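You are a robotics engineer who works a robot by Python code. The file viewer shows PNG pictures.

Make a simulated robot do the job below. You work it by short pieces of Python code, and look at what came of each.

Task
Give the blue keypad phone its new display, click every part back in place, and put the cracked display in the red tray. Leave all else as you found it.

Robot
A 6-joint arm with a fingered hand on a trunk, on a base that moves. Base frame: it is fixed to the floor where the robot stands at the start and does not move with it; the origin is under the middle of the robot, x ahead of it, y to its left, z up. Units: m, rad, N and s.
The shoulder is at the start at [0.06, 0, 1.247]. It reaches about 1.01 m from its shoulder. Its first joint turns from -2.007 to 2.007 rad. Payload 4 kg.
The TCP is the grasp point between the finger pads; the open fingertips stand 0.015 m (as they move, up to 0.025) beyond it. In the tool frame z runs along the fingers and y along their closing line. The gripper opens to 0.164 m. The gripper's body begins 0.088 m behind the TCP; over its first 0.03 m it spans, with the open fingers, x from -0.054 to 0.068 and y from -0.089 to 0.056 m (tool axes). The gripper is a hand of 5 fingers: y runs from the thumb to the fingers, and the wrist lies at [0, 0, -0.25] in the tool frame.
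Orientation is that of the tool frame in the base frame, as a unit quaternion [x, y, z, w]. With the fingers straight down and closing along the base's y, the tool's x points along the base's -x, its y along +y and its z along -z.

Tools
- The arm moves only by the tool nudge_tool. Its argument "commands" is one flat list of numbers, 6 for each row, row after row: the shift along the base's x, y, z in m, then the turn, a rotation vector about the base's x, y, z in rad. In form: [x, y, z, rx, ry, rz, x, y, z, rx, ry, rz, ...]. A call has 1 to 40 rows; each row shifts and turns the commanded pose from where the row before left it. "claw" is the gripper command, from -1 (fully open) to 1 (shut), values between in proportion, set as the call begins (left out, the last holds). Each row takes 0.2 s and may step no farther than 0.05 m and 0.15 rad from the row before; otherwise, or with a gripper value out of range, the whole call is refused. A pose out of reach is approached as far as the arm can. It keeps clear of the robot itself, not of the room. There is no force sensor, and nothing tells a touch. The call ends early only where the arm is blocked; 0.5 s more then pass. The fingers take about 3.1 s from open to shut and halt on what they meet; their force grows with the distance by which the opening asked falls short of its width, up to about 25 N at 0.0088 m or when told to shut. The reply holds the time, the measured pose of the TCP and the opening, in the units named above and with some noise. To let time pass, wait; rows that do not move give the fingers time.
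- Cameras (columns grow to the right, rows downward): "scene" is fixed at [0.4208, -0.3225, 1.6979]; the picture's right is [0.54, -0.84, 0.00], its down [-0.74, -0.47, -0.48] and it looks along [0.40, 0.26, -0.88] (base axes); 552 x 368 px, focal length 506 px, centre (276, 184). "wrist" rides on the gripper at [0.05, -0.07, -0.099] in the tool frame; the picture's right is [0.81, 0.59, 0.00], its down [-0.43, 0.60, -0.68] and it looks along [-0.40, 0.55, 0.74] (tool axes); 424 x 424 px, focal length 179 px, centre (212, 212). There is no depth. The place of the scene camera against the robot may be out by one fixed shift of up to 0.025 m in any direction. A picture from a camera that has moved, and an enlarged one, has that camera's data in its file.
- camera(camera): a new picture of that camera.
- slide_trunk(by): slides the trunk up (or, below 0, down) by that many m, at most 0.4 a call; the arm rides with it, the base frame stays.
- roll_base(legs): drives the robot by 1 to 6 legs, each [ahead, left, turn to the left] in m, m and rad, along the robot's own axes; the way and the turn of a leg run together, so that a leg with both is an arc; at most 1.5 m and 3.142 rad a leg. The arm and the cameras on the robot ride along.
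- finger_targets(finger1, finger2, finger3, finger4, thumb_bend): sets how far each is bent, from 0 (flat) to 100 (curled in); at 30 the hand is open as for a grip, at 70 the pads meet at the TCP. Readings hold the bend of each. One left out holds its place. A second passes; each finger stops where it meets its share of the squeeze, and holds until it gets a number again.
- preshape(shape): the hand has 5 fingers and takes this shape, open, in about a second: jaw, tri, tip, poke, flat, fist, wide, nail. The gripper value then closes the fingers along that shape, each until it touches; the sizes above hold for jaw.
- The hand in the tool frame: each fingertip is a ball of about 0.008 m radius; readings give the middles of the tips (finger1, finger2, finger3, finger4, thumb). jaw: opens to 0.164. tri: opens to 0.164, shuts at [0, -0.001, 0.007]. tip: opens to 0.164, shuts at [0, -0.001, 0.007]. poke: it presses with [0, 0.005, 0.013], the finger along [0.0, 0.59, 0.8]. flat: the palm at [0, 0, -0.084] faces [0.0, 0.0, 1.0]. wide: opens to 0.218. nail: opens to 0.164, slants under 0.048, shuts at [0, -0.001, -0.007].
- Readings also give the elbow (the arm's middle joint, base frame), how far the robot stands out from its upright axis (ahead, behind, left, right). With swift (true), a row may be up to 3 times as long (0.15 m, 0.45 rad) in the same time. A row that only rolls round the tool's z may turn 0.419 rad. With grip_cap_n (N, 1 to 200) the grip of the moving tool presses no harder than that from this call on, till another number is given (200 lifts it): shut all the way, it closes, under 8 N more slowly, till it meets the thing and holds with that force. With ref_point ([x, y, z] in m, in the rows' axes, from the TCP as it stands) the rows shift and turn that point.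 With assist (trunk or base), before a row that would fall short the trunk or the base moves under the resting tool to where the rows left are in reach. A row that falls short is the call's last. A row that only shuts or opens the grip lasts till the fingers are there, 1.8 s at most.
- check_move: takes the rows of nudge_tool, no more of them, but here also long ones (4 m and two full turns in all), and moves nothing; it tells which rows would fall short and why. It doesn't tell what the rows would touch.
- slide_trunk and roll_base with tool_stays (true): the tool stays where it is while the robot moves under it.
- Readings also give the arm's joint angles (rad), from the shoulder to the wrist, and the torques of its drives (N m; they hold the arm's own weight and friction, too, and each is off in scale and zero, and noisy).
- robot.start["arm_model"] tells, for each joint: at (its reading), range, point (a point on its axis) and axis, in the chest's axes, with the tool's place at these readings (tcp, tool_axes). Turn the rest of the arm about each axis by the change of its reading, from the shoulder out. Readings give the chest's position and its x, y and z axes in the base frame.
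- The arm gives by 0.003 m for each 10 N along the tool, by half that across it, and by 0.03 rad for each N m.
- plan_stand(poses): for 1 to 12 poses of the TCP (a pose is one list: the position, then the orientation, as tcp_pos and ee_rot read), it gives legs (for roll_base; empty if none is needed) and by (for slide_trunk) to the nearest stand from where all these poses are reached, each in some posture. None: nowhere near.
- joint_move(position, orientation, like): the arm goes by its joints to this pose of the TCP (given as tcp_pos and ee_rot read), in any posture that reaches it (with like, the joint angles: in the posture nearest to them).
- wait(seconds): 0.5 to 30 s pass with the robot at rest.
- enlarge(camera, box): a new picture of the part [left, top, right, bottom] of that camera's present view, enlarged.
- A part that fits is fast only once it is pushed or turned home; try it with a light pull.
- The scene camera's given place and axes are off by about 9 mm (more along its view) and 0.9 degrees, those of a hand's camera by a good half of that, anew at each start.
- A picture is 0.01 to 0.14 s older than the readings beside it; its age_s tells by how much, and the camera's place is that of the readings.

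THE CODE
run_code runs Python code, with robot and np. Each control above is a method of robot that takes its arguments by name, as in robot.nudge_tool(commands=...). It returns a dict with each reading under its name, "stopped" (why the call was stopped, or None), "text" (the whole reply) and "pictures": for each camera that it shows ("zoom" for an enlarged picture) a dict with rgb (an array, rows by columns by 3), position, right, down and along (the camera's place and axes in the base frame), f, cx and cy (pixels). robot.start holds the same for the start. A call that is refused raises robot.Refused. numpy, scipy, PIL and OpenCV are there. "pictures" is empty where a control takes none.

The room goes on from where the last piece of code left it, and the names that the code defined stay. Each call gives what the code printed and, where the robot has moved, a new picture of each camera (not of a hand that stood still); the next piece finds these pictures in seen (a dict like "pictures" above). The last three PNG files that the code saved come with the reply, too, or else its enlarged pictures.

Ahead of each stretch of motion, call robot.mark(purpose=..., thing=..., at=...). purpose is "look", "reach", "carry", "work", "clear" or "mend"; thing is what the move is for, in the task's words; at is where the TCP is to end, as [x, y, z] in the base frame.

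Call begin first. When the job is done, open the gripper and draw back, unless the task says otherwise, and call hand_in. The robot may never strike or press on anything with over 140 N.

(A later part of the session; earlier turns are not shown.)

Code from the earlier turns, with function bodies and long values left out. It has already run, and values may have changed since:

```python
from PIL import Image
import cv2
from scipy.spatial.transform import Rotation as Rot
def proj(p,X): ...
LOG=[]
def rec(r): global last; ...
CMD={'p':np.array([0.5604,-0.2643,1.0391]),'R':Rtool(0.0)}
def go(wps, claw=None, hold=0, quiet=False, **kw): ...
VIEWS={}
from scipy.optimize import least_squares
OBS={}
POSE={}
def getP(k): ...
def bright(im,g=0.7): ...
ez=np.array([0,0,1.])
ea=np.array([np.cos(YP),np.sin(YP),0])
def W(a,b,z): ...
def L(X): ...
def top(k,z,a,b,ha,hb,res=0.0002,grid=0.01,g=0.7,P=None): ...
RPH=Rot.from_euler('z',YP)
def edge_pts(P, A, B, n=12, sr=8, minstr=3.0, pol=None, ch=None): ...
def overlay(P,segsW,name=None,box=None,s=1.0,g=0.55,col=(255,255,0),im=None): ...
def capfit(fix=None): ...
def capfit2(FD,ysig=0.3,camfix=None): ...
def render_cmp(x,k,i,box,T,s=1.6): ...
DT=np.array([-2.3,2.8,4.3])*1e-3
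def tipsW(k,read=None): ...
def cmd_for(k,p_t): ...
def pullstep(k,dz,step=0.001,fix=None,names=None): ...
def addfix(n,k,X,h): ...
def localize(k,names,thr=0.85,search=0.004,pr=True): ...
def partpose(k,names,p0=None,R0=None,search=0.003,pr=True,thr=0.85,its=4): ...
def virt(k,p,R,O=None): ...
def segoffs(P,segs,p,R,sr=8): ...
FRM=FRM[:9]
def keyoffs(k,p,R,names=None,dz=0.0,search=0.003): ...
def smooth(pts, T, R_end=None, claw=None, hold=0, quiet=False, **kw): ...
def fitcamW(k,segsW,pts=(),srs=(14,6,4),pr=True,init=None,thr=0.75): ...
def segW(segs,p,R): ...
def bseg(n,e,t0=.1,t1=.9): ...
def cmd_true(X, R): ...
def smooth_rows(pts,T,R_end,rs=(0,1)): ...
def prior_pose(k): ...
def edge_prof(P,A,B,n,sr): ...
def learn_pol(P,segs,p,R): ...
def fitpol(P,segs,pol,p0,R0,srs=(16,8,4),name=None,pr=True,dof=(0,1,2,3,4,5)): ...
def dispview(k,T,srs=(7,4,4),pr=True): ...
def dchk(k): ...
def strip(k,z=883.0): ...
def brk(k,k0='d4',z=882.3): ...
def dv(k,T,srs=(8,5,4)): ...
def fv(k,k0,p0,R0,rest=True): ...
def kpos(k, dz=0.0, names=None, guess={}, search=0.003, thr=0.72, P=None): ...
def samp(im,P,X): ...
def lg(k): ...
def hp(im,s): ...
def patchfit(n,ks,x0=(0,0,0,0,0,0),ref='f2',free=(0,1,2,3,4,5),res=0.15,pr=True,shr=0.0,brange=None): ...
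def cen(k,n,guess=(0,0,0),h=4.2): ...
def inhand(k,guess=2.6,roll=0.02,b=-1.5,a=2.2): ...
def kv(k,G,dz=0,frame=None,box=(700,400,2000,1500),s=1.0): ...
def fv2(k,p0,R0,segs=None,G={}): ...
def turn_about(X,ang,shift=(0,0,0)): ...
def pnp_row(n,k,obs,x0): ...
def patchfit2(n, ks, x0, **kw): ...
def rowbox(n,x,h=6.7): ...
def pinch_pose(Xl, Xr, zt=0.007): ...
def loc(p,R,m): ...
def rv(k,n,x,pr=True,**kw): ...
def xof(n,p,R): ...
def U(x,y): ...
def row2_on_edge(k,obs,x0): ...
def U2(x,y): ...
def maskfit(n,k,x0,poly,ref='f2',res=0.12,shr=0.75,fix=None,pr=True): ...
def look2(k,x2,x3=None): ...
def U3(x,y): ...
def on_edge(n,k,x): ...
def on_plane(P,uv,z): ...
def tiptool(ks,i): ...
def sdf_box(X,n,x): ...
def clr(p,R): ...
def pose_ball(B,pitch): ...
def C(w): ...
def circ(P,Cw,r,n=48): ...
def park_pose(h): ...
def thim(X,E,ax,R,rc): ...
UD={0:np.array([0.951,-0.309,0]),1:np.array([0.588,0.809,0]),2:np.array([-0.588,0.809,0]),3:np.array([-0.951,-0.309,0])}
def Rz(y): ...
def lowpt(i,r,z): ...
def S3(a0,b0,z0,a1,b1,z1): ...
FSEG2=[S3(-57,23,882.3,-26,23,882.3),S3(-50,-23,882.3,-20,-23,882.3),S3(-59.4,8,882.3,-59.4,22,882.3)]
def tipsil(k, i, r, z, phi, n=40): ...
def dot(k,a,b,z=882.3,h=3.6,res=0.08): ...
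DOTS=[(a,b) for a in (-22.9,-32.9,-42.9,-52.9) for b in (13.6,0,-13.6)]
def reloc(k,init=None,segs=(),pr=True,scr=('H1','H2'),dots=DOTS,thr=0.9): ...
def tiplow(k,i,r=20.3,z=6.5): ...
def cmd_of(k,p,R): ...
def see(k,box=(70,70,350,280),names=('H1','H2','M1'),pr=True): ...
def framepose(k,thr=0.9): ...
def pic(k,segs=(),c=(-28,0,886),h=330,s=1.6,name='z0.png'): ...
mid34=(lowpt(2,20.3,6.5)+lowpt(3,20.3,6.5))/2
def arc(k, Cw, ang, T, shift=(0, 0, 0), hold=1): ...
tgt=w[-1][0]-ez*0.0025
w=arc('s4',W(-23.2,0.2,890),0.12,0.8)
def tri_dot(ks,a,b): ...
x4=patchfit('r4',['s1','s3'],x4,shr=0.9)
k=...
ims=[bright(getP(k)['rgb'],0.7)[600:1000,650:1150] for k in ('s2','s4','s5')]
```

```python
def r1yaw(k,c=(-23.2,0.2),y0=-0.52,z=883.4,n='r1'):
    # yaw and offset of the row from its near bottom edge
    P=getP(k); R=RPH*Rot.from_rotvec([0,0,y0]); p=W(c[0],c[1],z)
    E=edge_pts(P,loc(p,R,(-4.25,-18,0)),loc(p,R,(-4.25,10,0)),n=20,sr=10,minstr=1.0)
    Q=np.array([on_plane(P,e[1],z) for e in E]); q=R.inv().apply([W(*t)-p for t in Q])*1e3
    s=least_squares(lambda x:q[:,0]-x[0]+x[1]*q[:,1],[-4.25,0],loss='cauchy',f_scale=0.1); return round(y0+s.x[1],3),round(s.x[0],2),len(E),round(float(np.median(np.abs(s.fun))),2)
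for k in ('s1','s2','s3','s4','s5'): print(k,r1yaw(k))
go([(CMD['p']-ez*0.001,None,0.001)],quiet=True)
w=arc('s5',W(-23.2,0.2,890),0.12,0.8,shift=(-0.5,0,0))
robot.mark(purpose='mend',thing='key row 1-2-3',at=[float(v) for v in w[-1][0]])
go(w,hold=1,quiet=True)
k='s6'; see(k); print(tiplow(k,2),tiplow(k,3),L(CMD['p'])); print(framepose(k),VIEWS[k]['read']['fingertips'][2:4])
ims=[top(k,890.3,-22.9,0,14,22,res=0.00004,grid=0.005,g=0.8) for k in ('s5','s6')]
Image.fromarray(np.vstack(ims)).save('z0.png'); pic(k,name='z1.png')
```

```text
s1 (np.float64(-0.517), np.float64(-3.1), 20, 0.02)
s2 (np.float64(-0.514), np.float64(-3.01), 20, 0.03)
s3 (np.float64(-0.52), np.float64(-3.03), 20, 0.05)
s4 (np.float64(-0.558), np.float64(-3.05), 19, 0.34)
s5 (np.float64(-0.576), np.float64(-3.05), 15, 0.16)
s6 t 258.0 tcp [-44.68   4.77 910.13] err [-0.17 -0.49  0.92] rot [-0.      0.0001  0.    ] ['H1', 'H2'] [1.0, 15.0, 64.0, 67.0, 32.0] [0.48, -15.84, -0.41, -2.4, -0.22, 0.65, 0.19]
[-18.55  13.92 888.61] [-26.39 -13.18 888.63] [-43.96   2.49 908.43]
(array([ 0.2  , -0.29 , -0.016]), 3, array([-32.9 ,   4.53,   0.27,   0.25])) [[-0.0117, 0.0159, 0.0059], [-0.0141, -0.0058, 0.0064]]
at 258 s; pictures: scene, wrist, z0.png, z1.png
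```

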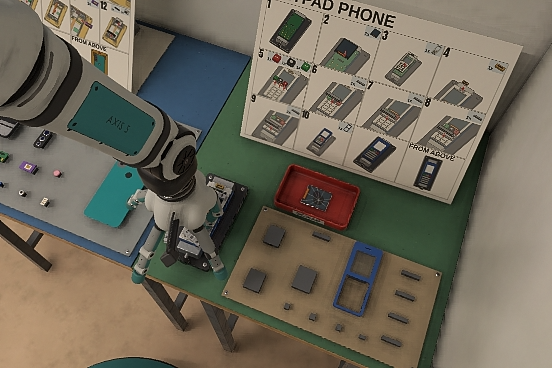

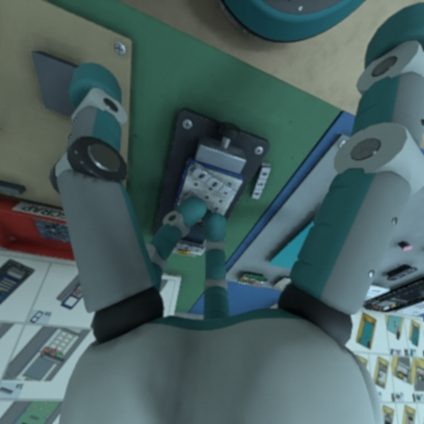

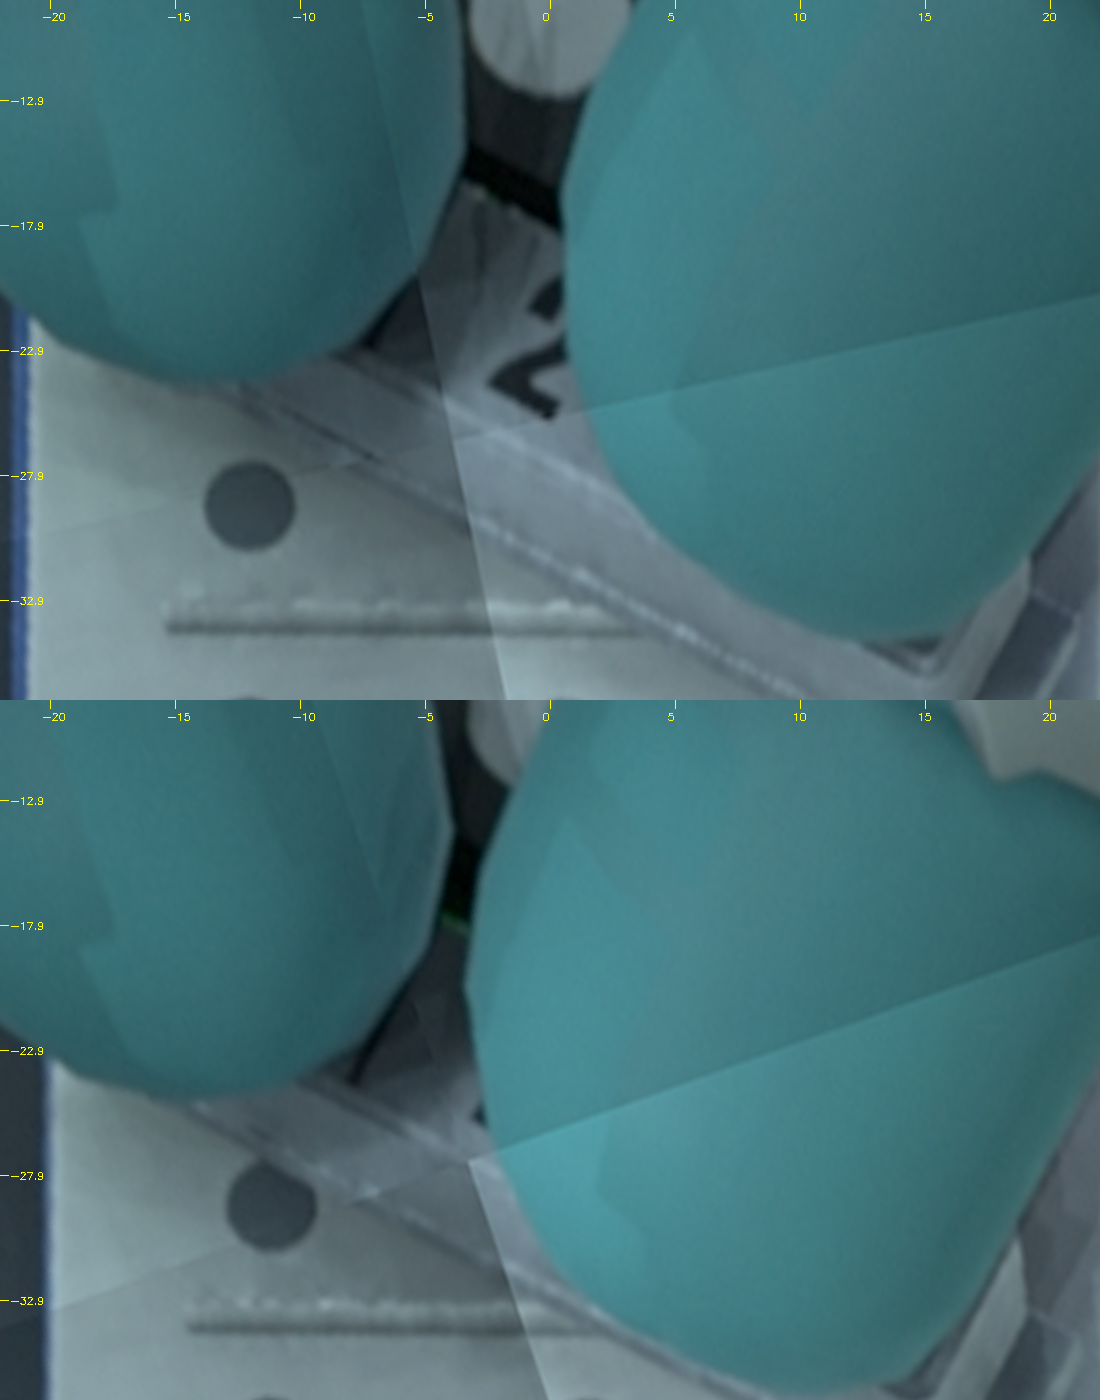

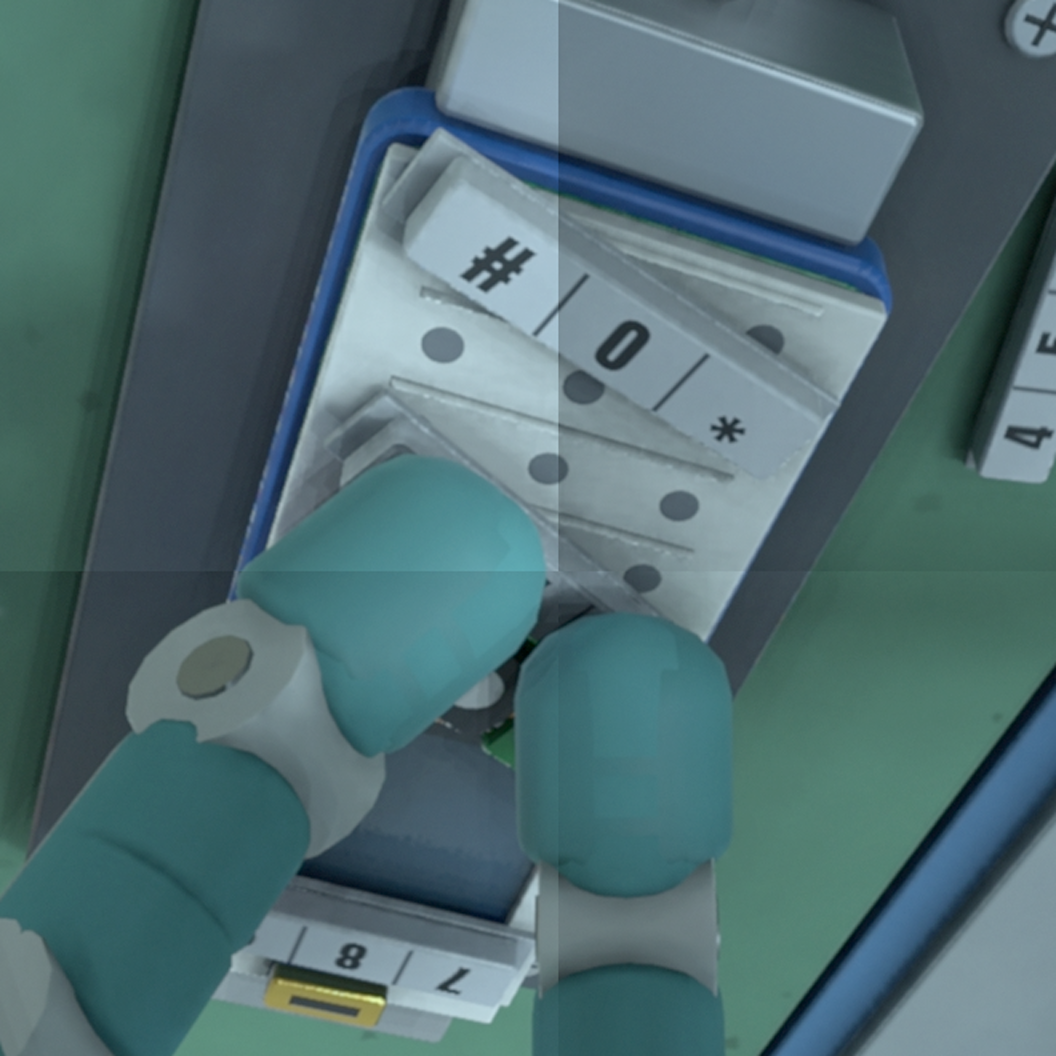

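```python
tgt=CMD['p']+ez*0.026+ea*0.006
robot.mark(purpose='mend',thing='key row 1-2-3',at=[float(v) for v in tgt])
go([(CMD['p']+ez*0.004,None,0.001)],quiet=True); smooth([tgt],0.8,hold=1,quiet=True)
k='s7'; see(k); print(framepose(k),VIEWS[k]['read']['fingertips'][2:4])
x1=patchfit('r1',[k],np.array([-0.25,0.18,1.1,0,0,-45]),shr=0.9); x4=patchfit('r4',[k],x4,shr=0.9)
Image.fromarray(top(k,890.1,-26,0,36,28,res=0.00006,grid=0.005,g=0.8)).save('z0.png')
```

```text
s7 t 260.7 tcp [-40.04   4.98 934.93] err [-0.54 -0.15  0.1 ] rot [-0.0001  0.0001  0.0005] ['H1', 'H2'] [1.0, 15.0, 64.0, 64.0, 32.0] [0.31, -17.8, -0.63, -5.61, -0.15, 0.06, 0.09]
(array([ 0.26 , -0.332, -0.018]), 4, array([-32.9 ,   3.4 ,   0.32,   0.27])) [[-0.0125, 0.0168, 0.006], [-0.0193, -0.0064, 0.0072]]
r1 ['s7'] [  1.18   0.33   0.28   1.51   0.39 -45.54] rms 0.21
r4 ['s7'] [ -0.13   0.13   0.78   1.23   0.89 -30.61] rms 0.16
at 261 s; pictures: scene, wrist, z0.png
```

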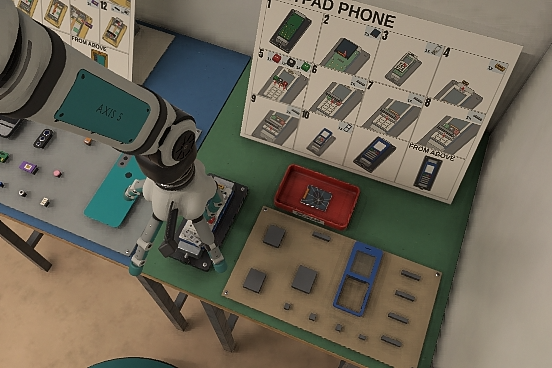

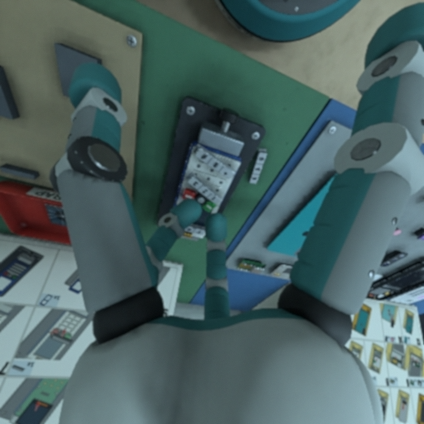

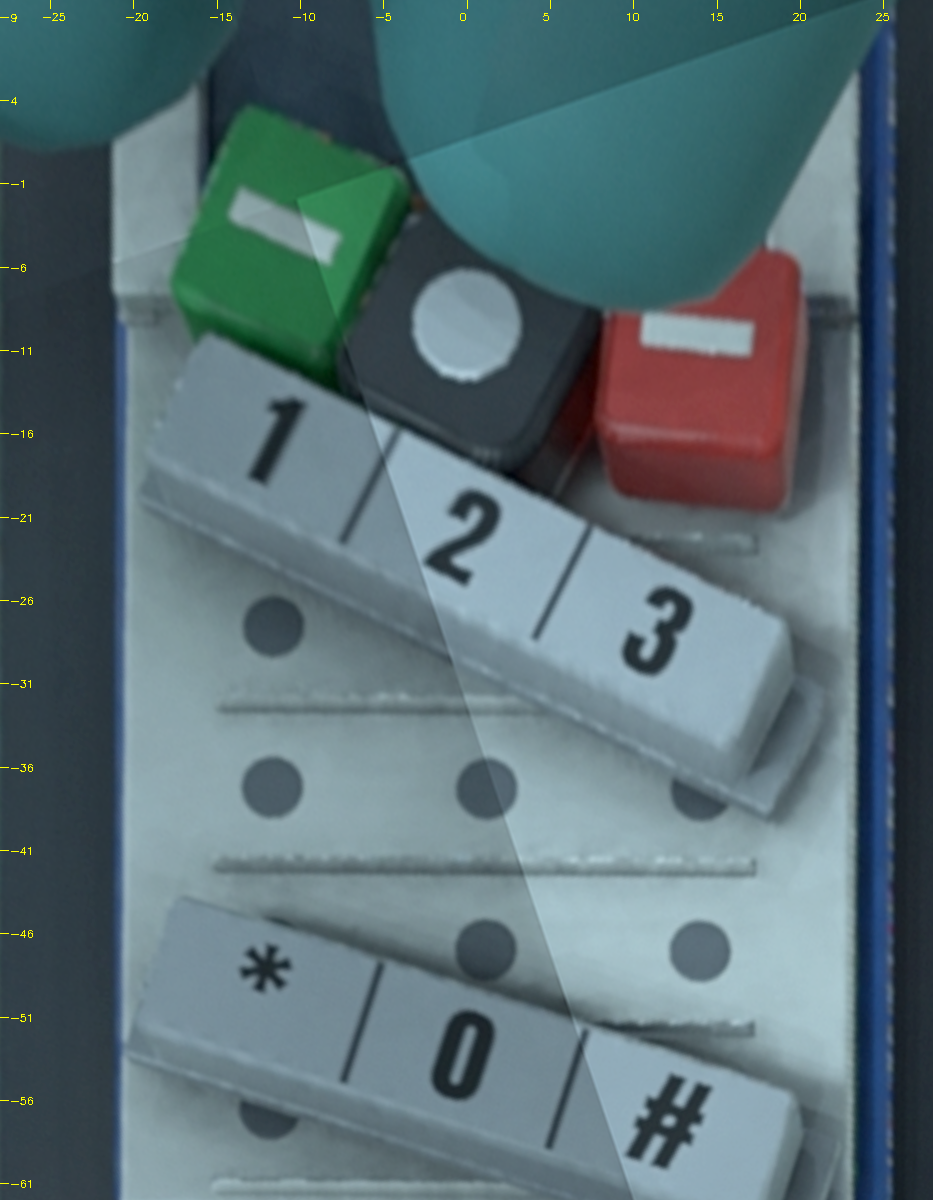

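```python
for k in ('f20','r1','r2','r3','r5','r6','r7','r8','r9','r10','r11','r12','r13','r14','r15','s1','s7'):
    o=[]
    for a,b in DOTS:
        d=dot(k,a,b,h=5.2)
        if d and d[2]>0.85: o.append((a,b,round(d[0]-a,2),round(d[1]-b,2)))
    print(k,list(OBS.get(k,[])),[tuple(float(v) for v in t) for t in o])
S=robot.camera(camera='scene')['pictures']['scene']
uv=proj(S,W(-20,0,885))
Z=robot.enlarge(camera='scene',box=[uv[0]-46,uv[1]-31,uv[0]+46,uv[1]+30.3])['pictures']['zoom']
Image.fromarray(cv2.resize(bright(Z['rgb'],0.7),None,fx=2,fy=2,interpolation=cv2.INTER_CUBIC)).save('z1.png')
pic('s7',c=(-10,0,886),h=260,s=2.1)
```

```text
f20 ['H1b', 'M2b', 'D2', 'H1'] [(-42.9, -13.6, 0.16, 0.26)]
r1 ['H1b', 'M2b', 'D2', 'H1', 'H2'] [(-42.9, -13.6, 0.56, 0.02)]
r2 ['H1b', 'M2b', 'D2', 'H1', 'H2'] []
r3 ['H1b', 'M2b', 'D2', 'H1', 'H2'] []
r5 ['H1b', 'M2b', 'D2', 'H1'] [(-32.9, -13.6, 0.17, -0.22)]
r6 ['H1b', 'M2b', 'D2', 'H1'] [(-32.9, -13.6, 0.03, 0.29)]
r7 ['H1b', 'M2b', 'D2', 'H1'] [(-32.9, -13.6, 0.26, -0.02)]
r8 ['H1b', 'M2b', 'D2', 'H1', 'H2'] [(-32.9, -13.6, 0.23, 0.07)]
r9 ['H1b', 'M2b', 'D2', 'H1', 'H2', 'M1'] []
r10 ['H1b', 'M2b', 'D2', 'H1', 'H2', 'M1'] []
r11 ['H1b', 'M2b', 'D2', 'H1', 'H2', 'M1'] []
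r12 ['H1b', 'M2b', 'D2', 'H1', 'H2', 'M1'] []
r13 ['H1b', 'M2b', 'D2', 'H1', 'H2', 'M1'] []
r14 ['H1b', 'M2b', 'D2', 'H1', 'H2', 'M1'] []
r15 ['H1b', 'M2b', 'D2', 'H1', 'H2', 'M1'] [(-42.9, -13.6, 0.25, 1.07)]
s1 ['H1', 'H2'] [(-22.9, 13.6, 0.95, 0.74), (-32.9, 13.6, 0.64, 0.91), (-32.9, 0.0, 0.6, 0.9), (-42.9, 0.0, 0.46, 1.0), (-42.9, -13.6, 0.27, 1.1)]
s7 ['H1', 'H2'] [(-22.9, 13.6, 0.68, 0.08), (-32.9, 13.6, 0.37, 0.22), (-32.9, 0.0, 0.25, 0.41), (-42.9, -13.6, -0.0, 0.38)]
at 261 s; pictures: z1.png, z0.png
```

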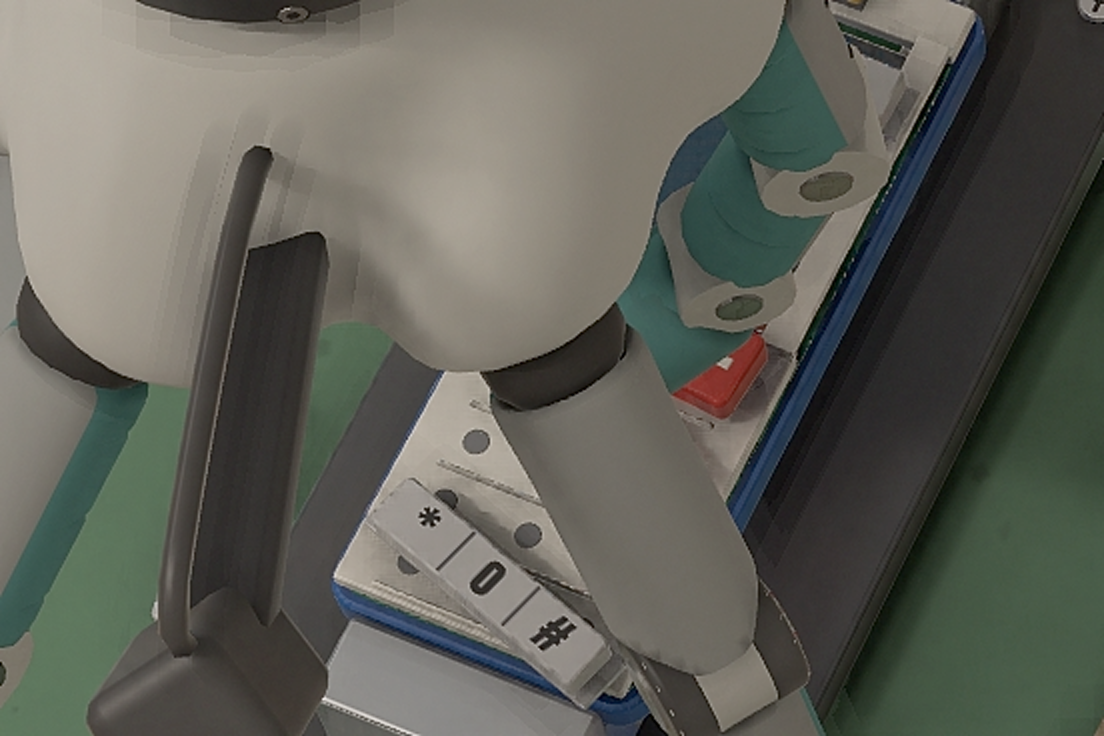

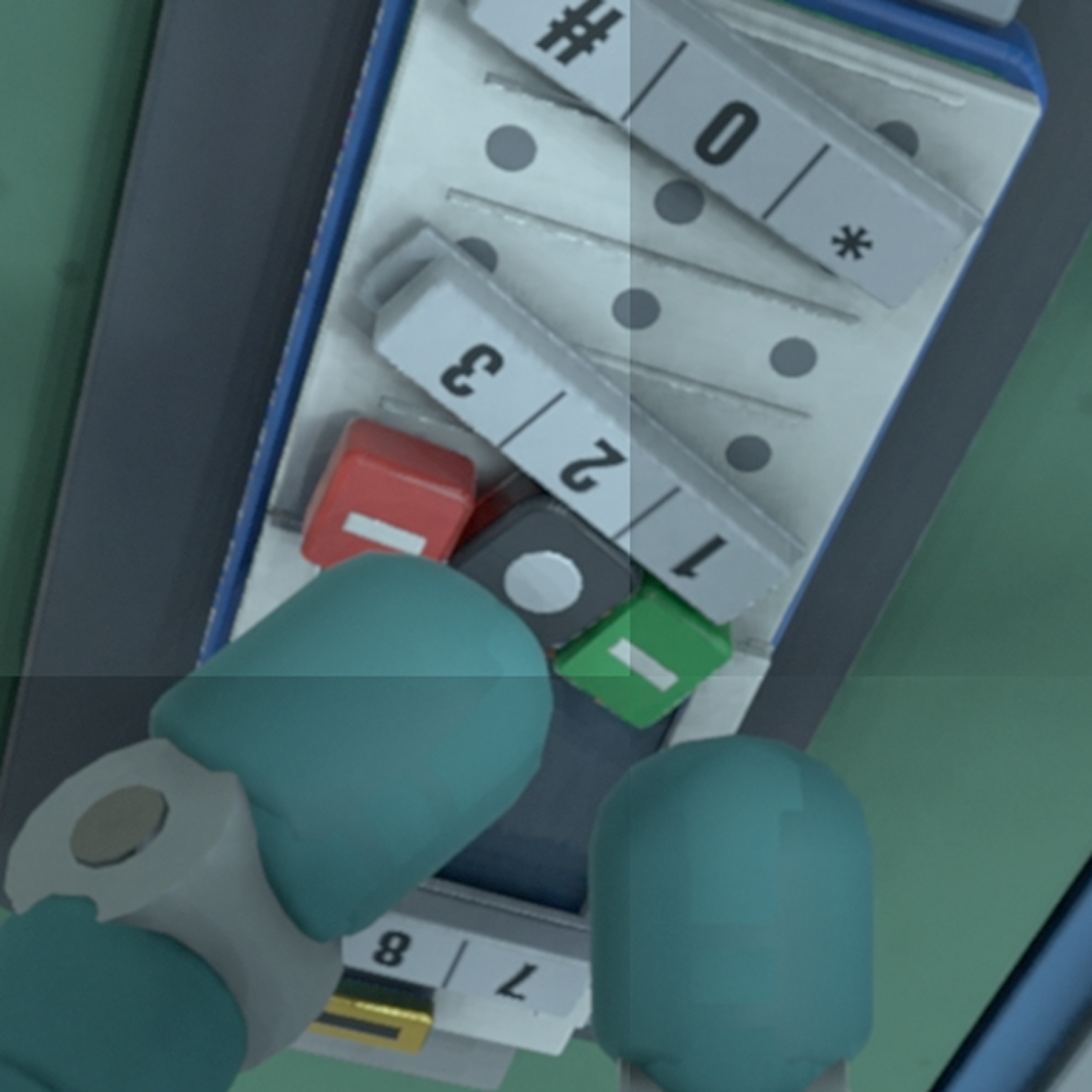

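```python
k='s7'; R_=Rz(-0.314-0.455)
cr=np.array([-21.85,0.35]); lat=np.array([np.cos(0.455),-np.sin(0.455)])
cc=cr-0.8*lat
pd=W(cc[0],cc[1],888)-R_.apply(mid34); tgt=cmd_of(k,pd,R_); tgt[2]=0.9095
robot.mark(purpose='mend',thing='key row 1-2-3',at=[float(v) for v in tgt])
smooth([tgt+ez*0.005,tgt],1.8,R_end=R_,quiet=True)
w=arc(k,W(cr[0],cr[1],890),0.16,1.2,shift=(-1.2,-0.2,0))
go(w,hold=1,quiet=True)
k='s8'; see(k); print(tiplow(k,2),tiplow(k,3),L(CMD['p'])); print(framepose(k),VIEWS[k]['read']['fingertips'][2:4])
Image.fromarray(top(k,889.6,-22.9,0,20,26,res=0.00005,grid=0.005,g=0.8)).save('z0.png')
```

```text
s8 t 264.8 tcp [-45.99   5.03 909.87] err [ 0.25 -1.17 -0.07] rot [-0.0004 -0.      0.0008] ['H1', 'H2'] [1.0, 15.0, 65.0, 66.0, 32.0] [0.31, -17.49, -0.39, -5.14, -0.06, 0.12, 0.16]
[-19.9   13.89 888.19] [-28.05 -13.12 888.25] [-43.78   2.5  909.5 ]
(array([ 0.275, -0.345, -0.018]), 4, array([-32.9 ,   3.4 ,   0.33,   0.24])) [[-0.0166, 0.0106, 0.006], [-0.0157, -0.0056, 0.0059]]
at 265 s; pictures: scene, wrist, z0.png
```

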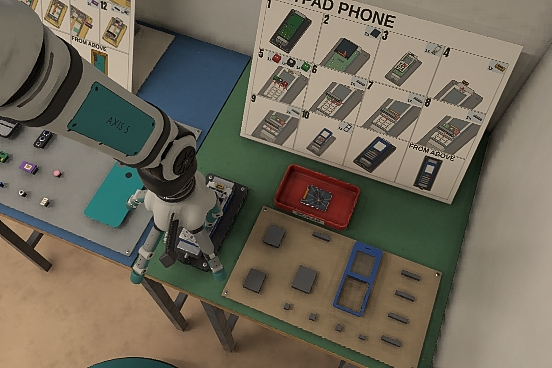

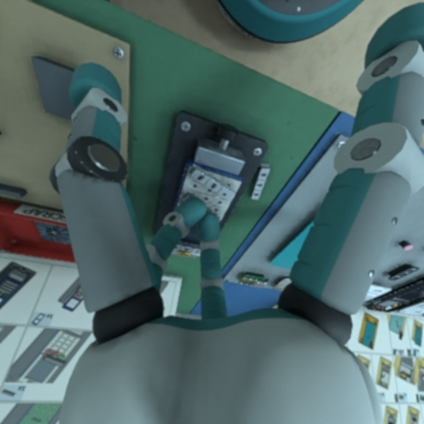

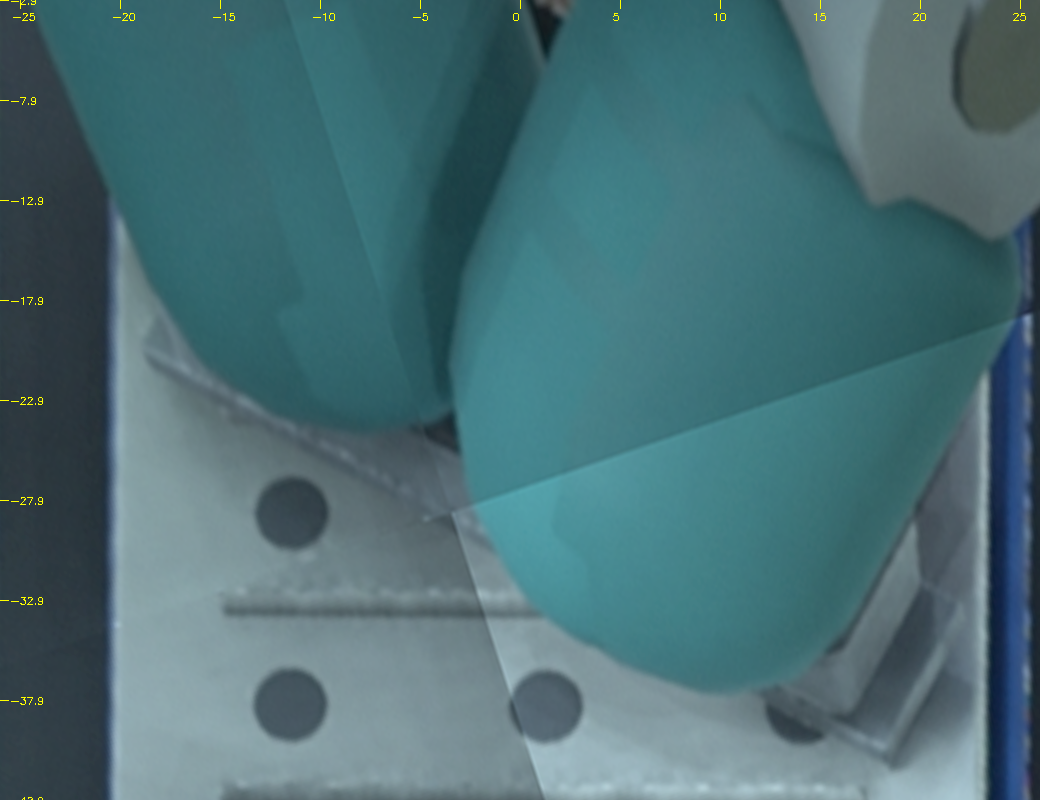

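```python
tgt=CMD['p']+ez*0.028+ea*0.010
robot.mark(purpose='mend',thing='key row 1-2-3',at=[float(v) for v in tgt])
go([(CMD['p']+ez*0.004,None,0.0015)],quiet=True); smooth([tgt],0.8,hold=1,quiet=True)
k='s9'; see(k); print(framepose(k),VIEWS[k]['read']['fingertips'][2:4])
x1=patchfit('r1',[k],np.array([0.5,0.18,0.6,0,0,-48]),shr=0.9); x4=patchfit('r4',[k],x4,shr=0.9)
Image.fromarray(top(k,890.1,-26,0,36,28,res=0.00006,grid=0.005,g=0.8)).save('z0.png')
for l in LOG[-8:]: print(l['clock'],l['bend'],l['fingertips'][2:4],l['joint torques'])
```

```text
s9 t 266.9 tcp [-35.65   5.11 937.86] err [ 0.52  0.21 -0.13] rot [-0.0002 -0.0001  0.0012] ['H1', 'H2'] [1.0, 15.0, 64.0, 64.0, 32.0] [-0.11, -17.67, -0.32, -5.75, -0.09, 0.1, 0.16]
(array([ 0.326, -0.274, -0.016]), 5, array([-32.9 ,   0.  ,   0.33,   0.24])) [[-0.0112, 0.0163, 0.0063], [-0.0196, -0.0059, 0.0069]]
r1 ['s9'] [  0.53  -0.15   0.92   0.73   1.12 -37.49] rms 0.21
r4 ['s9'] [ -0.28   0.09   1.12   0.73   1.24 -30.89] rms 0.17
256.3 [1.0, 15.0, 65.0, 64.0, 32.0] [[-0.0109, 0.0167, 0.0063], [-0.018, -0.0064, 0.0069]] [-0.47, -15.55, -0.78, -3.01, -0.04, 0.35, 0.13]
258.0 [1.0, 15.0, 64.0, 67.0, 32.0] [[-0.0117, 0.0159, 0.0059], [-0.0141, -0.0058, 0.0064]] [0.48, -15.84, -0.41, -2.4, -0.22, 0.65, 0.19]
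259.2 [1.0, 15.0, 64.0, 64.0, 32.0] [[-0.0116, 0.0167, 0.007], [-0.019, -0.0064, 0.0071]] [0.54, -18.15, -0.85, -4.91, -0.13, 0.15, 0.15]
260.7 [1.0, 15.0, 64.0, 64.0, 32.0] [[-0.0125, 0.0168, 0.006], [-0.0193, -0.0064, 0.0072]] [0.31, -17.8, -0.63, -5.61, -0.15, 0.06, 0.09]
262.9 [1.0, 15.0, 64.0, 64.0, 32.0] [[-0.0117, 0.0156, 0.0056], [-0.0187, -0.0059, 0.0069]] [0.61, -17.69, -0.67, -4.31, -0.24, 0.15, 0.21]
264.8 [1.0, 15.0, 65.0, 66.0, 32.0] [[-0.0166, 0.0106, 0.006], [-0.0157, -0.0056, 0.0059]] [0.31, -17.49, -0.39, -5.14, -0.06, 0.12, 0.16]
265.9 [1.0, 15.0, 64.0, 64.0, 32.0] [[-0.0112, 0.0163, 0.0063], [-0.0196, -0.0059, 0.0069]] [0.19, -18.57, -0.46, -5.02, -0.1, 0.08, 0.17]
266.9 [1.0, 15.0, 64.0, 64.0, 32.0] [[-0.0112, 0.0163, 0.0063], [-0.0196, -0.0059, 0.0069]] [-0.11, -17.67, -0.32, -5.75, -0.09, 0.1, 0.16]
at 267 s; pictures: scene, wrist, z0.png
```

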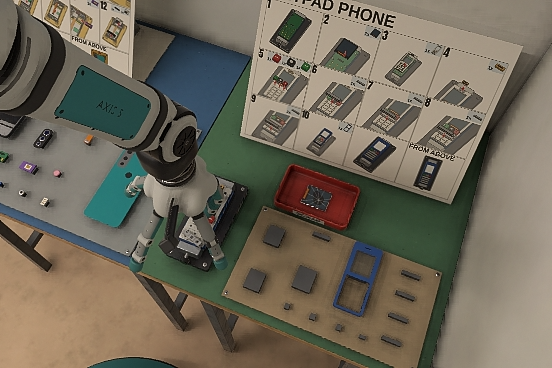

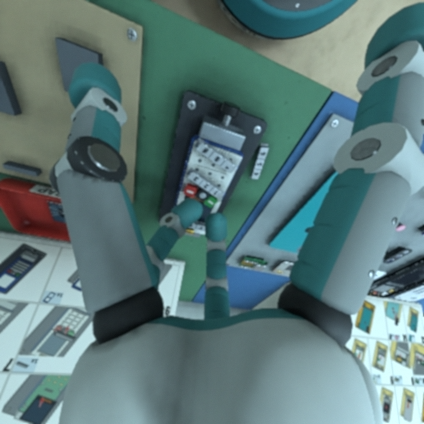

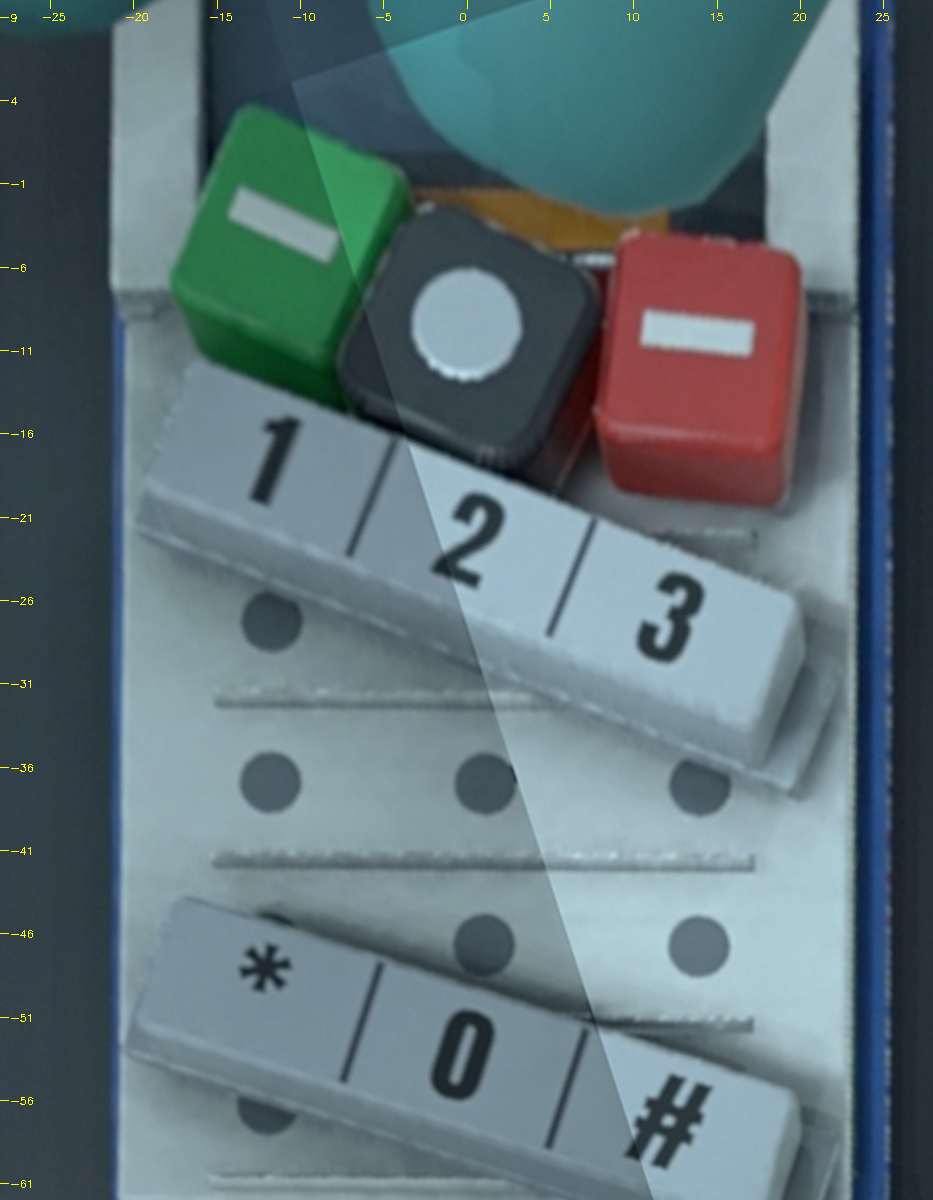

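```python
def Fz(r):
    t=r['joint torques']; return t[1],t[3]
for i in list(range(4,58)):
    k='n%d'%i; r=VIEWS[k]['read']; p,R=POSE[k]; cp=VIEWS[k]['cmd'][0]
    try:
        x=patch=None; s=np.round(strip(k),2).tolist()
    except Exception: s=None
    print(k,r['clock'],'cmd',L(cp).tolist(),'dz %.1f'%((p[2]-cp[2])*1e3),'tau',Fz(r),'gap %.1f'%(r['finger_gap']*1e3),'tipz',[round(r['fingertips'][j][2]*1e3) for j in (1,2,4)],s)
```

```text
n4 79.1 cmd [-74.43, -123.88, 882.51] dz -1.6 tau (-20.19, -4.53) gap 43.4 tipz [-8, -8, -8] [-0.21, 22.72, 4.47, 0.08]
n5 83.6 cmd [22.72, 1.01, 892.6] dz -0.5 tau (-20.78, -5.43) gap 86.7 tipz [-8, -8, -8] [0.02, 22.56, 5.24, -0.04]
n6 84.2 cmd [22.85, 1.01, 888.68] dz -0.2 tau (-21.0, -5.75) gap 86.7 tipz [-8, -8, -8] [0.1, 22.64, 4.85, 0.0]
n7 85.3 cmd [23.18, 0.83, 885.58] dz 0.6 tau (-20.57, -5.17) gap 90.6 tipz [-8, -8, -8] [0.11, 22.36, 4.8, -0.0]
n8 86.1 cmd [22.98, 1.03, 883.58] dz 1.9 tau (-17.93, -3.3) gap 95.4 tipz [-8, -9, -8] [-0.28, 22.3, 4.53, -0.0]
n9 87.1 cmd [22.98, 1.03, 885.78] dz -1.1 tau (-21.38, -5.53) gap 45.4 tipz [-8, -8, -7] [0.34, 22.16, 4.07, -0.0]
n10 89.5 cmd [22.4, -3.14, 891.57] dz -0.4 tau (-21.65, -5.27) gap 23.5 tipz [-7, -7, -7] [0.08, 22.19, 4.07, -0.0]
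n11 91.2 cmd [22.4, -3.14, 884.37] dz 2.7 tau (-17.11, -4.76) gap 24.6 tipz [-8, -7, -8] [0.04, 22.13, 4.13, -0.0]
n12 95.5 cmd [21.81, -1.05, 885.84] dz -0.0 tau (-21.58, -5.78) gap 49.2 tipz [-7, -7, -7] [0.04, 22.18, 4.15, -0.0]
n13 96.6 cmd [21.81, -1.05, 885.84] dz -0.1 tau (-21.88, -5.62) gap 40.3 tipz [-7, -8, -8] [-0.36, 22.16, 4.1, -0.0]
n14 97.7 cmd [21.81, -1.05, 887.04] dz -0.0 tau (-21.23, -5.57) gap 42.8 tipz [-7, -7, -8] [0.45, 22.48, 4.84, -0.0]
n15 99.9 cmd [21.81, -1.05, 885.84] dz -0.3 tau (-21.69, -5.41) gap 49.2 tipz [-7, -6, -7] [-0.34, 22.16, 4.56, -0.0]
n16 102.9 cmd [21.81, -0.25, 899.84] dz -0.3 tau (-20.72, -5.95) gap 38.8 tipz [-9, -8, -7] [-0.19, 23.17, 4.44, -0.04]
n17 105.3 cmd [21.07, 0.09, 890.34] dz -0.0 tau (-20.84, -5.26) gap 84.7 tipz [-9, -7, -7] [0.58, 21.3, 4.93, 0.01]
n18 106.8 cmd [21.38, 0.53, 886.78] dz 0.0 tau (-20.49, -4.71) gap 84.7 tipz [-9, -7, -7] [-0.01, 22.18, 3.98, 0.0]
n19 108.5 cmd [21.58, 0.53, 882.78] dz 1.8 tau (-17.88, -3.9) gap 87.7 tipz [-9, -8, -7] [0.04, 22.14, 4.07, 0.0]
n20 109.6 cmd [21.58, 0.53, 886.18] dz -0.8 tau (-21.51, -5.01) gap 92.7 tipz [-8, -8, -7] [0.06, 22.47, 4.1, -0.0]
n21 110.9 cmd [21.58, 0.53, 886.18] dz -0.8 tau (-21.4, -5.46) gap 48.8 tipz [-7, -8, -7] [-0.09, 22.2, 4.02, 0.0]
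n22 115.7 cmd [21.7, -1.0, 880.0] dz 6.5 tau (-14.11, -2.32) gap 24.7 tipz [-10, -9, -9] [-0.11, 22.17, 4.1, 0.0]
n23 117.9 cmd [21.7, -3.0, 905.0] dz -0.0 tau (-21.07, -5.6) gap 50.4 tipz [-6, -6, -6] [-0.04, 22.22, 4.09, 0.0]
n24 119.2 cmd [22.0, -0.3, 886.3] dz -0.2 tau (-21.4, -5.62) gap 48.3 tipz [-8, -8, -8] [-0.05, 22.18, 4.09, 0.0]
n25 120.6 cmd [22.0, -0.3, 886.3] dz 0.1 tau (-20.91, -5.64) gap 40.5 tipz [-9, -7, -7] [0.42, 22.33, 4.17, -0.0]
n26 121.5 cmd [22.0, -0.3, 887.8] dz -0.3 tau (-21.26, -5.48) gap 40.4 tipz [-7, -7, -7] [0.78, 22.38, 4.46, -0.0]
n27 123.1 cmd [22.0, -0.3, 887.0] dz 0.5 tau (-21.5, -5.42) gap 47.2 tipz [-8, -7, -6] [0.34, 22.18, 4.37, -0.0]
n28 124.9 cmd [22.1, 0.3, 885.6] dz 0.6 tau (-20.45, -5.11) gap 39.9 tipz [-9, -8, -8] [0.2, 22.21, 4.33, 0.0]
n29 126.4 cmd [22.1, 0.3, 910.0] dz -0.5 tau (-20.75, -6.04) gap 39.5 tipz [-8, -8, -8] [-0.01, 22.08, 4.72, 0.02]
n30 127.4 cmd [22.1, 0.3, 910.0] dz -0.3 tau (-20.75, -6.04) gap 82.3 tipz [-8, -8, -6] [-0.08, 22.26, 5.15, -0.03]
n31 129.1 cmd [21.46, 1.53, 891.16] dz -0.2 tau (-21.73, -5.34) gap 79.0 tipz [-10, -9, -9] [0.0, 21.62, 4.39, -0.01]
n32 131.4 cmd [15.25, 7.0, 892.72] dz -0.4 tau (-20.7, -5.89) gap 48.0 tipz [-8, -8, -7] [0.47, 21.81, 4.09, 0.05]
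n33 132.5 cmd [15.8, 5.46, 887.05] dz 0.0 tau (-21.95, -5.51) gap 48.0 tipz [-8, -8, -8] [-0.08, 22.93, 4.21, 0.04]
n34 133.6 cmd [15.8, 5.46, 887.05] dz 0.3 tau (-21.19, -5.19) gap 39.1 tipz [-7, -8, -7] [0.69, 21.76, 3.85, 0.04]
n35 134.5 cmd [15.8, 5.46, 887.05] dz 0.2 tau (-20.28, -5.25) gap 95.1 tipz [-6, -8, -7] [0.43, 22.32, 3.78, 0.03]
n36 135.4 cmd [15.8, 5.46, 893.05] dz -1.0 tau (-21.49, -5.4) gap 95.8 tipz [-8, -8, -7] [0.01, 20.96, 4.47, -0.03]
n37 137.1 cmd [18.32, -1.17, 890.87] dz -0.5 tau (-21.67, -5.5) gap 95.8 tipz [-8, -8, -7] [-0.03, 22.44, 4.81, -0.02]
n38 137.9 cmd [17.49, -0.48, 889.05] dz -0.5 tau (-21.23, -5.68) gap 95.8 tipz [-8, -8, -7] [-0.04, 22.81, 4.51, 0.0]
n39 138.4 cmd [17.94, -0.93, 888.45] dz 0.2 tau (-21.09, -5.71) gap 95.8 tipz [-8, -8, -7] [0.4, 21.4, 5.13, 0.0]
n40 139.3 cmd [17.94, -0.93, 886.65] dz 0.4 tau (-20.45, -5.36) gap 95.8 tipz [-9, -8, -6] [0.64, 22.78, 4.34, 0.0]
n41 140.0 cmd [18.64, -0.58, 886.45] dz -0.2 tau (-21.03, -5.46) gap 97.3 tipz [-8, -8, -6] [0.76, 22.56, 4.94, -0.0]
n42 141.6 cmd [18.64, -0.58, 886.45] dz -0.0 tau (-21.39, -5.29) gap 47.7 tipz [-6, -9, -6] [0.25, 22.17, 4.38, -0.01]
n43 145.0 cmd [21.7, -2.6, 891.0] dz -0.6 tau (-21.4, -5.63) gap 15.2 tipz [-7, -7, -7] [0.29, 22.22, 4.35, -0.01]
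n44 146.6 cmd [21.7, -2.6, 880.0] dz 5.3 tau (-15.69, -3.56) gap 18.0 tipz [-11, -11, -10] [0.14, 22.14, 4.37, -0.01]
n45 148.1 cmd [21.7, -2.6, 872.0] dz 10.2 tau (-9.86, -1.21) gap 18.1 tipz [-13, -13, -13] [0.07, 22.16, 4.41, -0.01]
n46 149.8 cmd [21.7, -2.6, 890.5] dz -0.7 tau (-21.17, -5.46) gap 16.0 tipz [-9, -7, -8] [0.19, 22.18, 4.42, -0.01]
n47 152.5 cmd [22.2, 1.7, 886.4] dz -0.7 tau (-21.18, -5.55) gap 48.8 tipz [-7, -6, -7] [0.21, 22.18, 4.44, -0.01]
n48 154.7 cmd [22.2, 1.7, 886.4] dz -0.7 tau (-21.49, -5.34) gap 47.0 tipz [-8, -7, -6] [0.36, 22.18, 4.36, -0.0]
n49 155.8 cmd [22.2, 1.7, 886.4] dz -0.6 tau (-21.5, -5.15) gap 50.5 tipz [-6, -5, -6] [0.35, 22.19, 4.37, -0.0]
n50 159.5 cmd [22.4, -0.3, 885.8] dz -0.3 tau (-20.71, -5.28) gap 87.8 tipz [-8, -8, -8] [-0.19, 22.49, 4.37, 0.0]
n51 161.0 cmd [22.4, -0.3, 900.8] dz -0.9 tau (-21.41, -5.59) gap 89.0 tipz [-8, -8, -8] [-0.02, 22.92, 3.79, -0.02]
n52 162.2 cmd [22.61, 0.99, 889.71] dz -0.0 tau (-21.61, -5.96) gap 89.0 tipz [-8, -8, -8] [0.08, 22.18, 5.43, 0.0]
n53 162.9 cmd [22.71, 0.79, 887.51] dz -0.6 tau (-21.3, -5.21) gap 89.0 tipz [-8, -8, -8] [0.41, 22.47, 4.44, 0.0]
n54 164.6 cmd [22.71, 0.79, 887.51] dz -0.6 tau (-21.08, -5.54) gap 49.1 tipz [-6, -7, -6] [-0.33, 22.19, 3.99, -0.0]
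n55 169.3 cmd [22.2, -2.6, 886.3] dz 1.2 tau (-19.43, -4.99) gap 22.2 tipz [-8, -7, -8] [-0.36, 22.18, 4.06, -0.0]
n56 171.2 cmd [22.2, -2.6, 881.8] dz 5.4 tau (-15.4, -3.64) gap 22.6 tipz [-8, -7, -8] [-0.36, 22.16, 4.17, -0.0]
n57 173.6 cmd [21.7, -5.0, 905.0] dz -0.6 tau (-21.4, -5.94) gap 50.0 tipz [-7, -6, -5] [-0.31, 22.18, 4.12, -0.0]
at 267 s; pictures: none, as the robot has not moved
```

```python
print([np.round(np.array(s[:2]),1).tolist() for s in FRM][:30] if not isinstance(FRM,dict) else FRM.keys())
ims=[]
for k in ('r9','r12','r14','r15'):
    a=top(k,885.0,30,22,24,7,res=0.00007,grid=0.002,g=0.8); b=top(k,882.3,-38,22,24,7,res=0.00007,grid=0.002,g=0.8)
    ims+= [a,b]
Image.fromarray(np.hstack(ims)).save('z0.png')
```

```text
[[[2.0, 22.8, 0.0], [49.0, 22.8, 0.0]], [[0.0, -17.8, 0.0], [14.0, -17.8, 0.0]], [[36.0, -17.8, 0.0], [46.0, -17.8, 0.0]], [[59.0, 10.0, -2.7], [59.0, 22.0, -2.7]], [[58.9, -22.0, -2.7], [58.9, -10.0, -2.7]], [[53.0, 23.0, -2.7], [58.0, 23.0, -2.7]], [[-57.0, -23.1, -5.2], [-5.0, -23.1, -5.2]], [[-59.4, -22.0, -2.7], [-59.4, -2.0, -2.7]], [[50.7, 19.0, 0.0], [50.7, 22.3, 0.0]]]
at 267 s; pictures: z0.png
```

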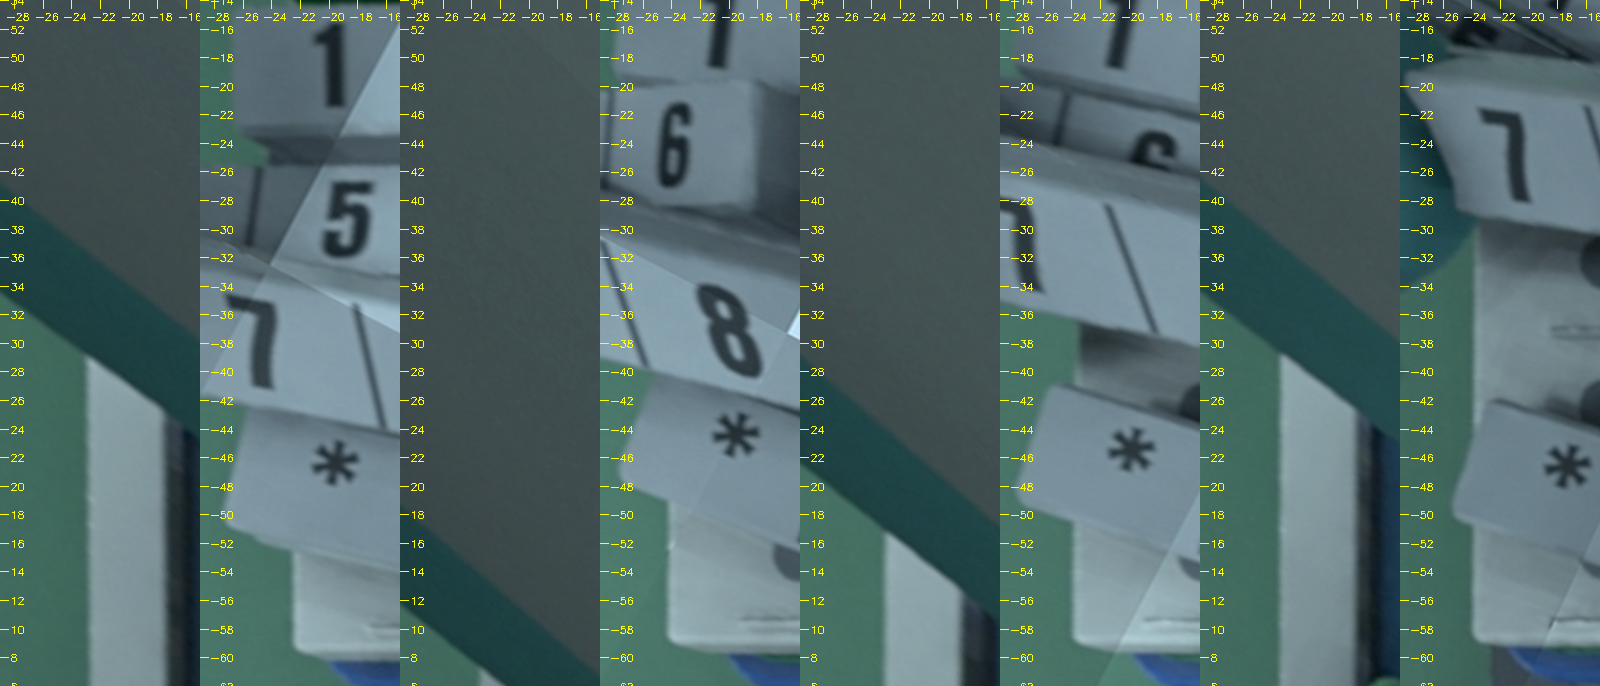

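```python
k='s9'
tgt0=W(-33,35.5,879.3)-POSE[k][1].apply(UD[2]*0.0415+np.array([0,0,0.0216])+DT); tgt=cmd_of(k,tgt0,POSE[k][1])
robot.mark(purpose='mend',thing='key frame',at=[float(v) for v in tgt])
r=rec(robot.finger_targets(finger3=55,finger4=10))
r=smooth([tgt+ez*0.03,tgt+ez*0.012],1.6,hold=1,quiet=True); print(r['bend'],r['fingertips'])
k='s10'; see(k); print(framepose(k))
T=np.array(VIEWS[k]['read']['fingertips'])*1e3; r3,z3=np.hypot(*T[2][:2]),T[2][2]; print(r3,z3,tiplow(k,2,r3+0.9,z3-0.2))
x1=patchfit('r1',[k,'s9'],x1,shr=0.9); x4=patchfit('r4',[k,'s9'],x4,shr=0.9)
im=overlay(getP(k),FSEG2,g=0.7)
cv2.polylines(im,[np.round((tipsil(k,2,r3+0.9,z3-0.2,0.62)-0.5)*16).astype(np.int32)],True,(255,0,0),1,cv2.LINE_AA,4)
Image.fromarray(cv2.resize(im[500:1200,450:1150],None,fx=1.5,fy=1.5,interpolation=cv2.INTER_CUBIC)).save('z0.png')
```

```text
[1.0, 15.0, 55.0, 10.0, 31.0] [[0.1118, -0.0356, -0.0112], [0.0642, 0.0876, -0.0047], [-0.0222, 0.0312, 0.0062], [-0.1089, -0.0346, -0.0076], [0.0004, -0.0952, 0.0041]]
s10 t 270.1 tcp [-75.51  21.   917.33] err [0.19 0.45 0.3 ] rot [ 0.0001 -0.     -0.0001] ['H1', 'H2'] [1.0, 15.0, 55.0, 10.0, 31.0] [0.73, -16.98, -0.51, -4.68, -0.04, -0.06, 0.11]
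(array([ 0.22 , -0.214, -0.015]), 3, array([-36.23,   0.  ,   0.22,   0.33]))
38.29203572546124 6.2 [-31.61  36.03 895.97]
r1 ['s10', 's9'] [  0.47  -0.14   0.99   0.38   0.96 -37.53] rms 0.22
r4 ['s10', 's9'] [ -0.31   0.1    1.18   0.35   1.74 -30.98] rms 0.2
at 270 s; pictures: scene, wrist, z0.png
```

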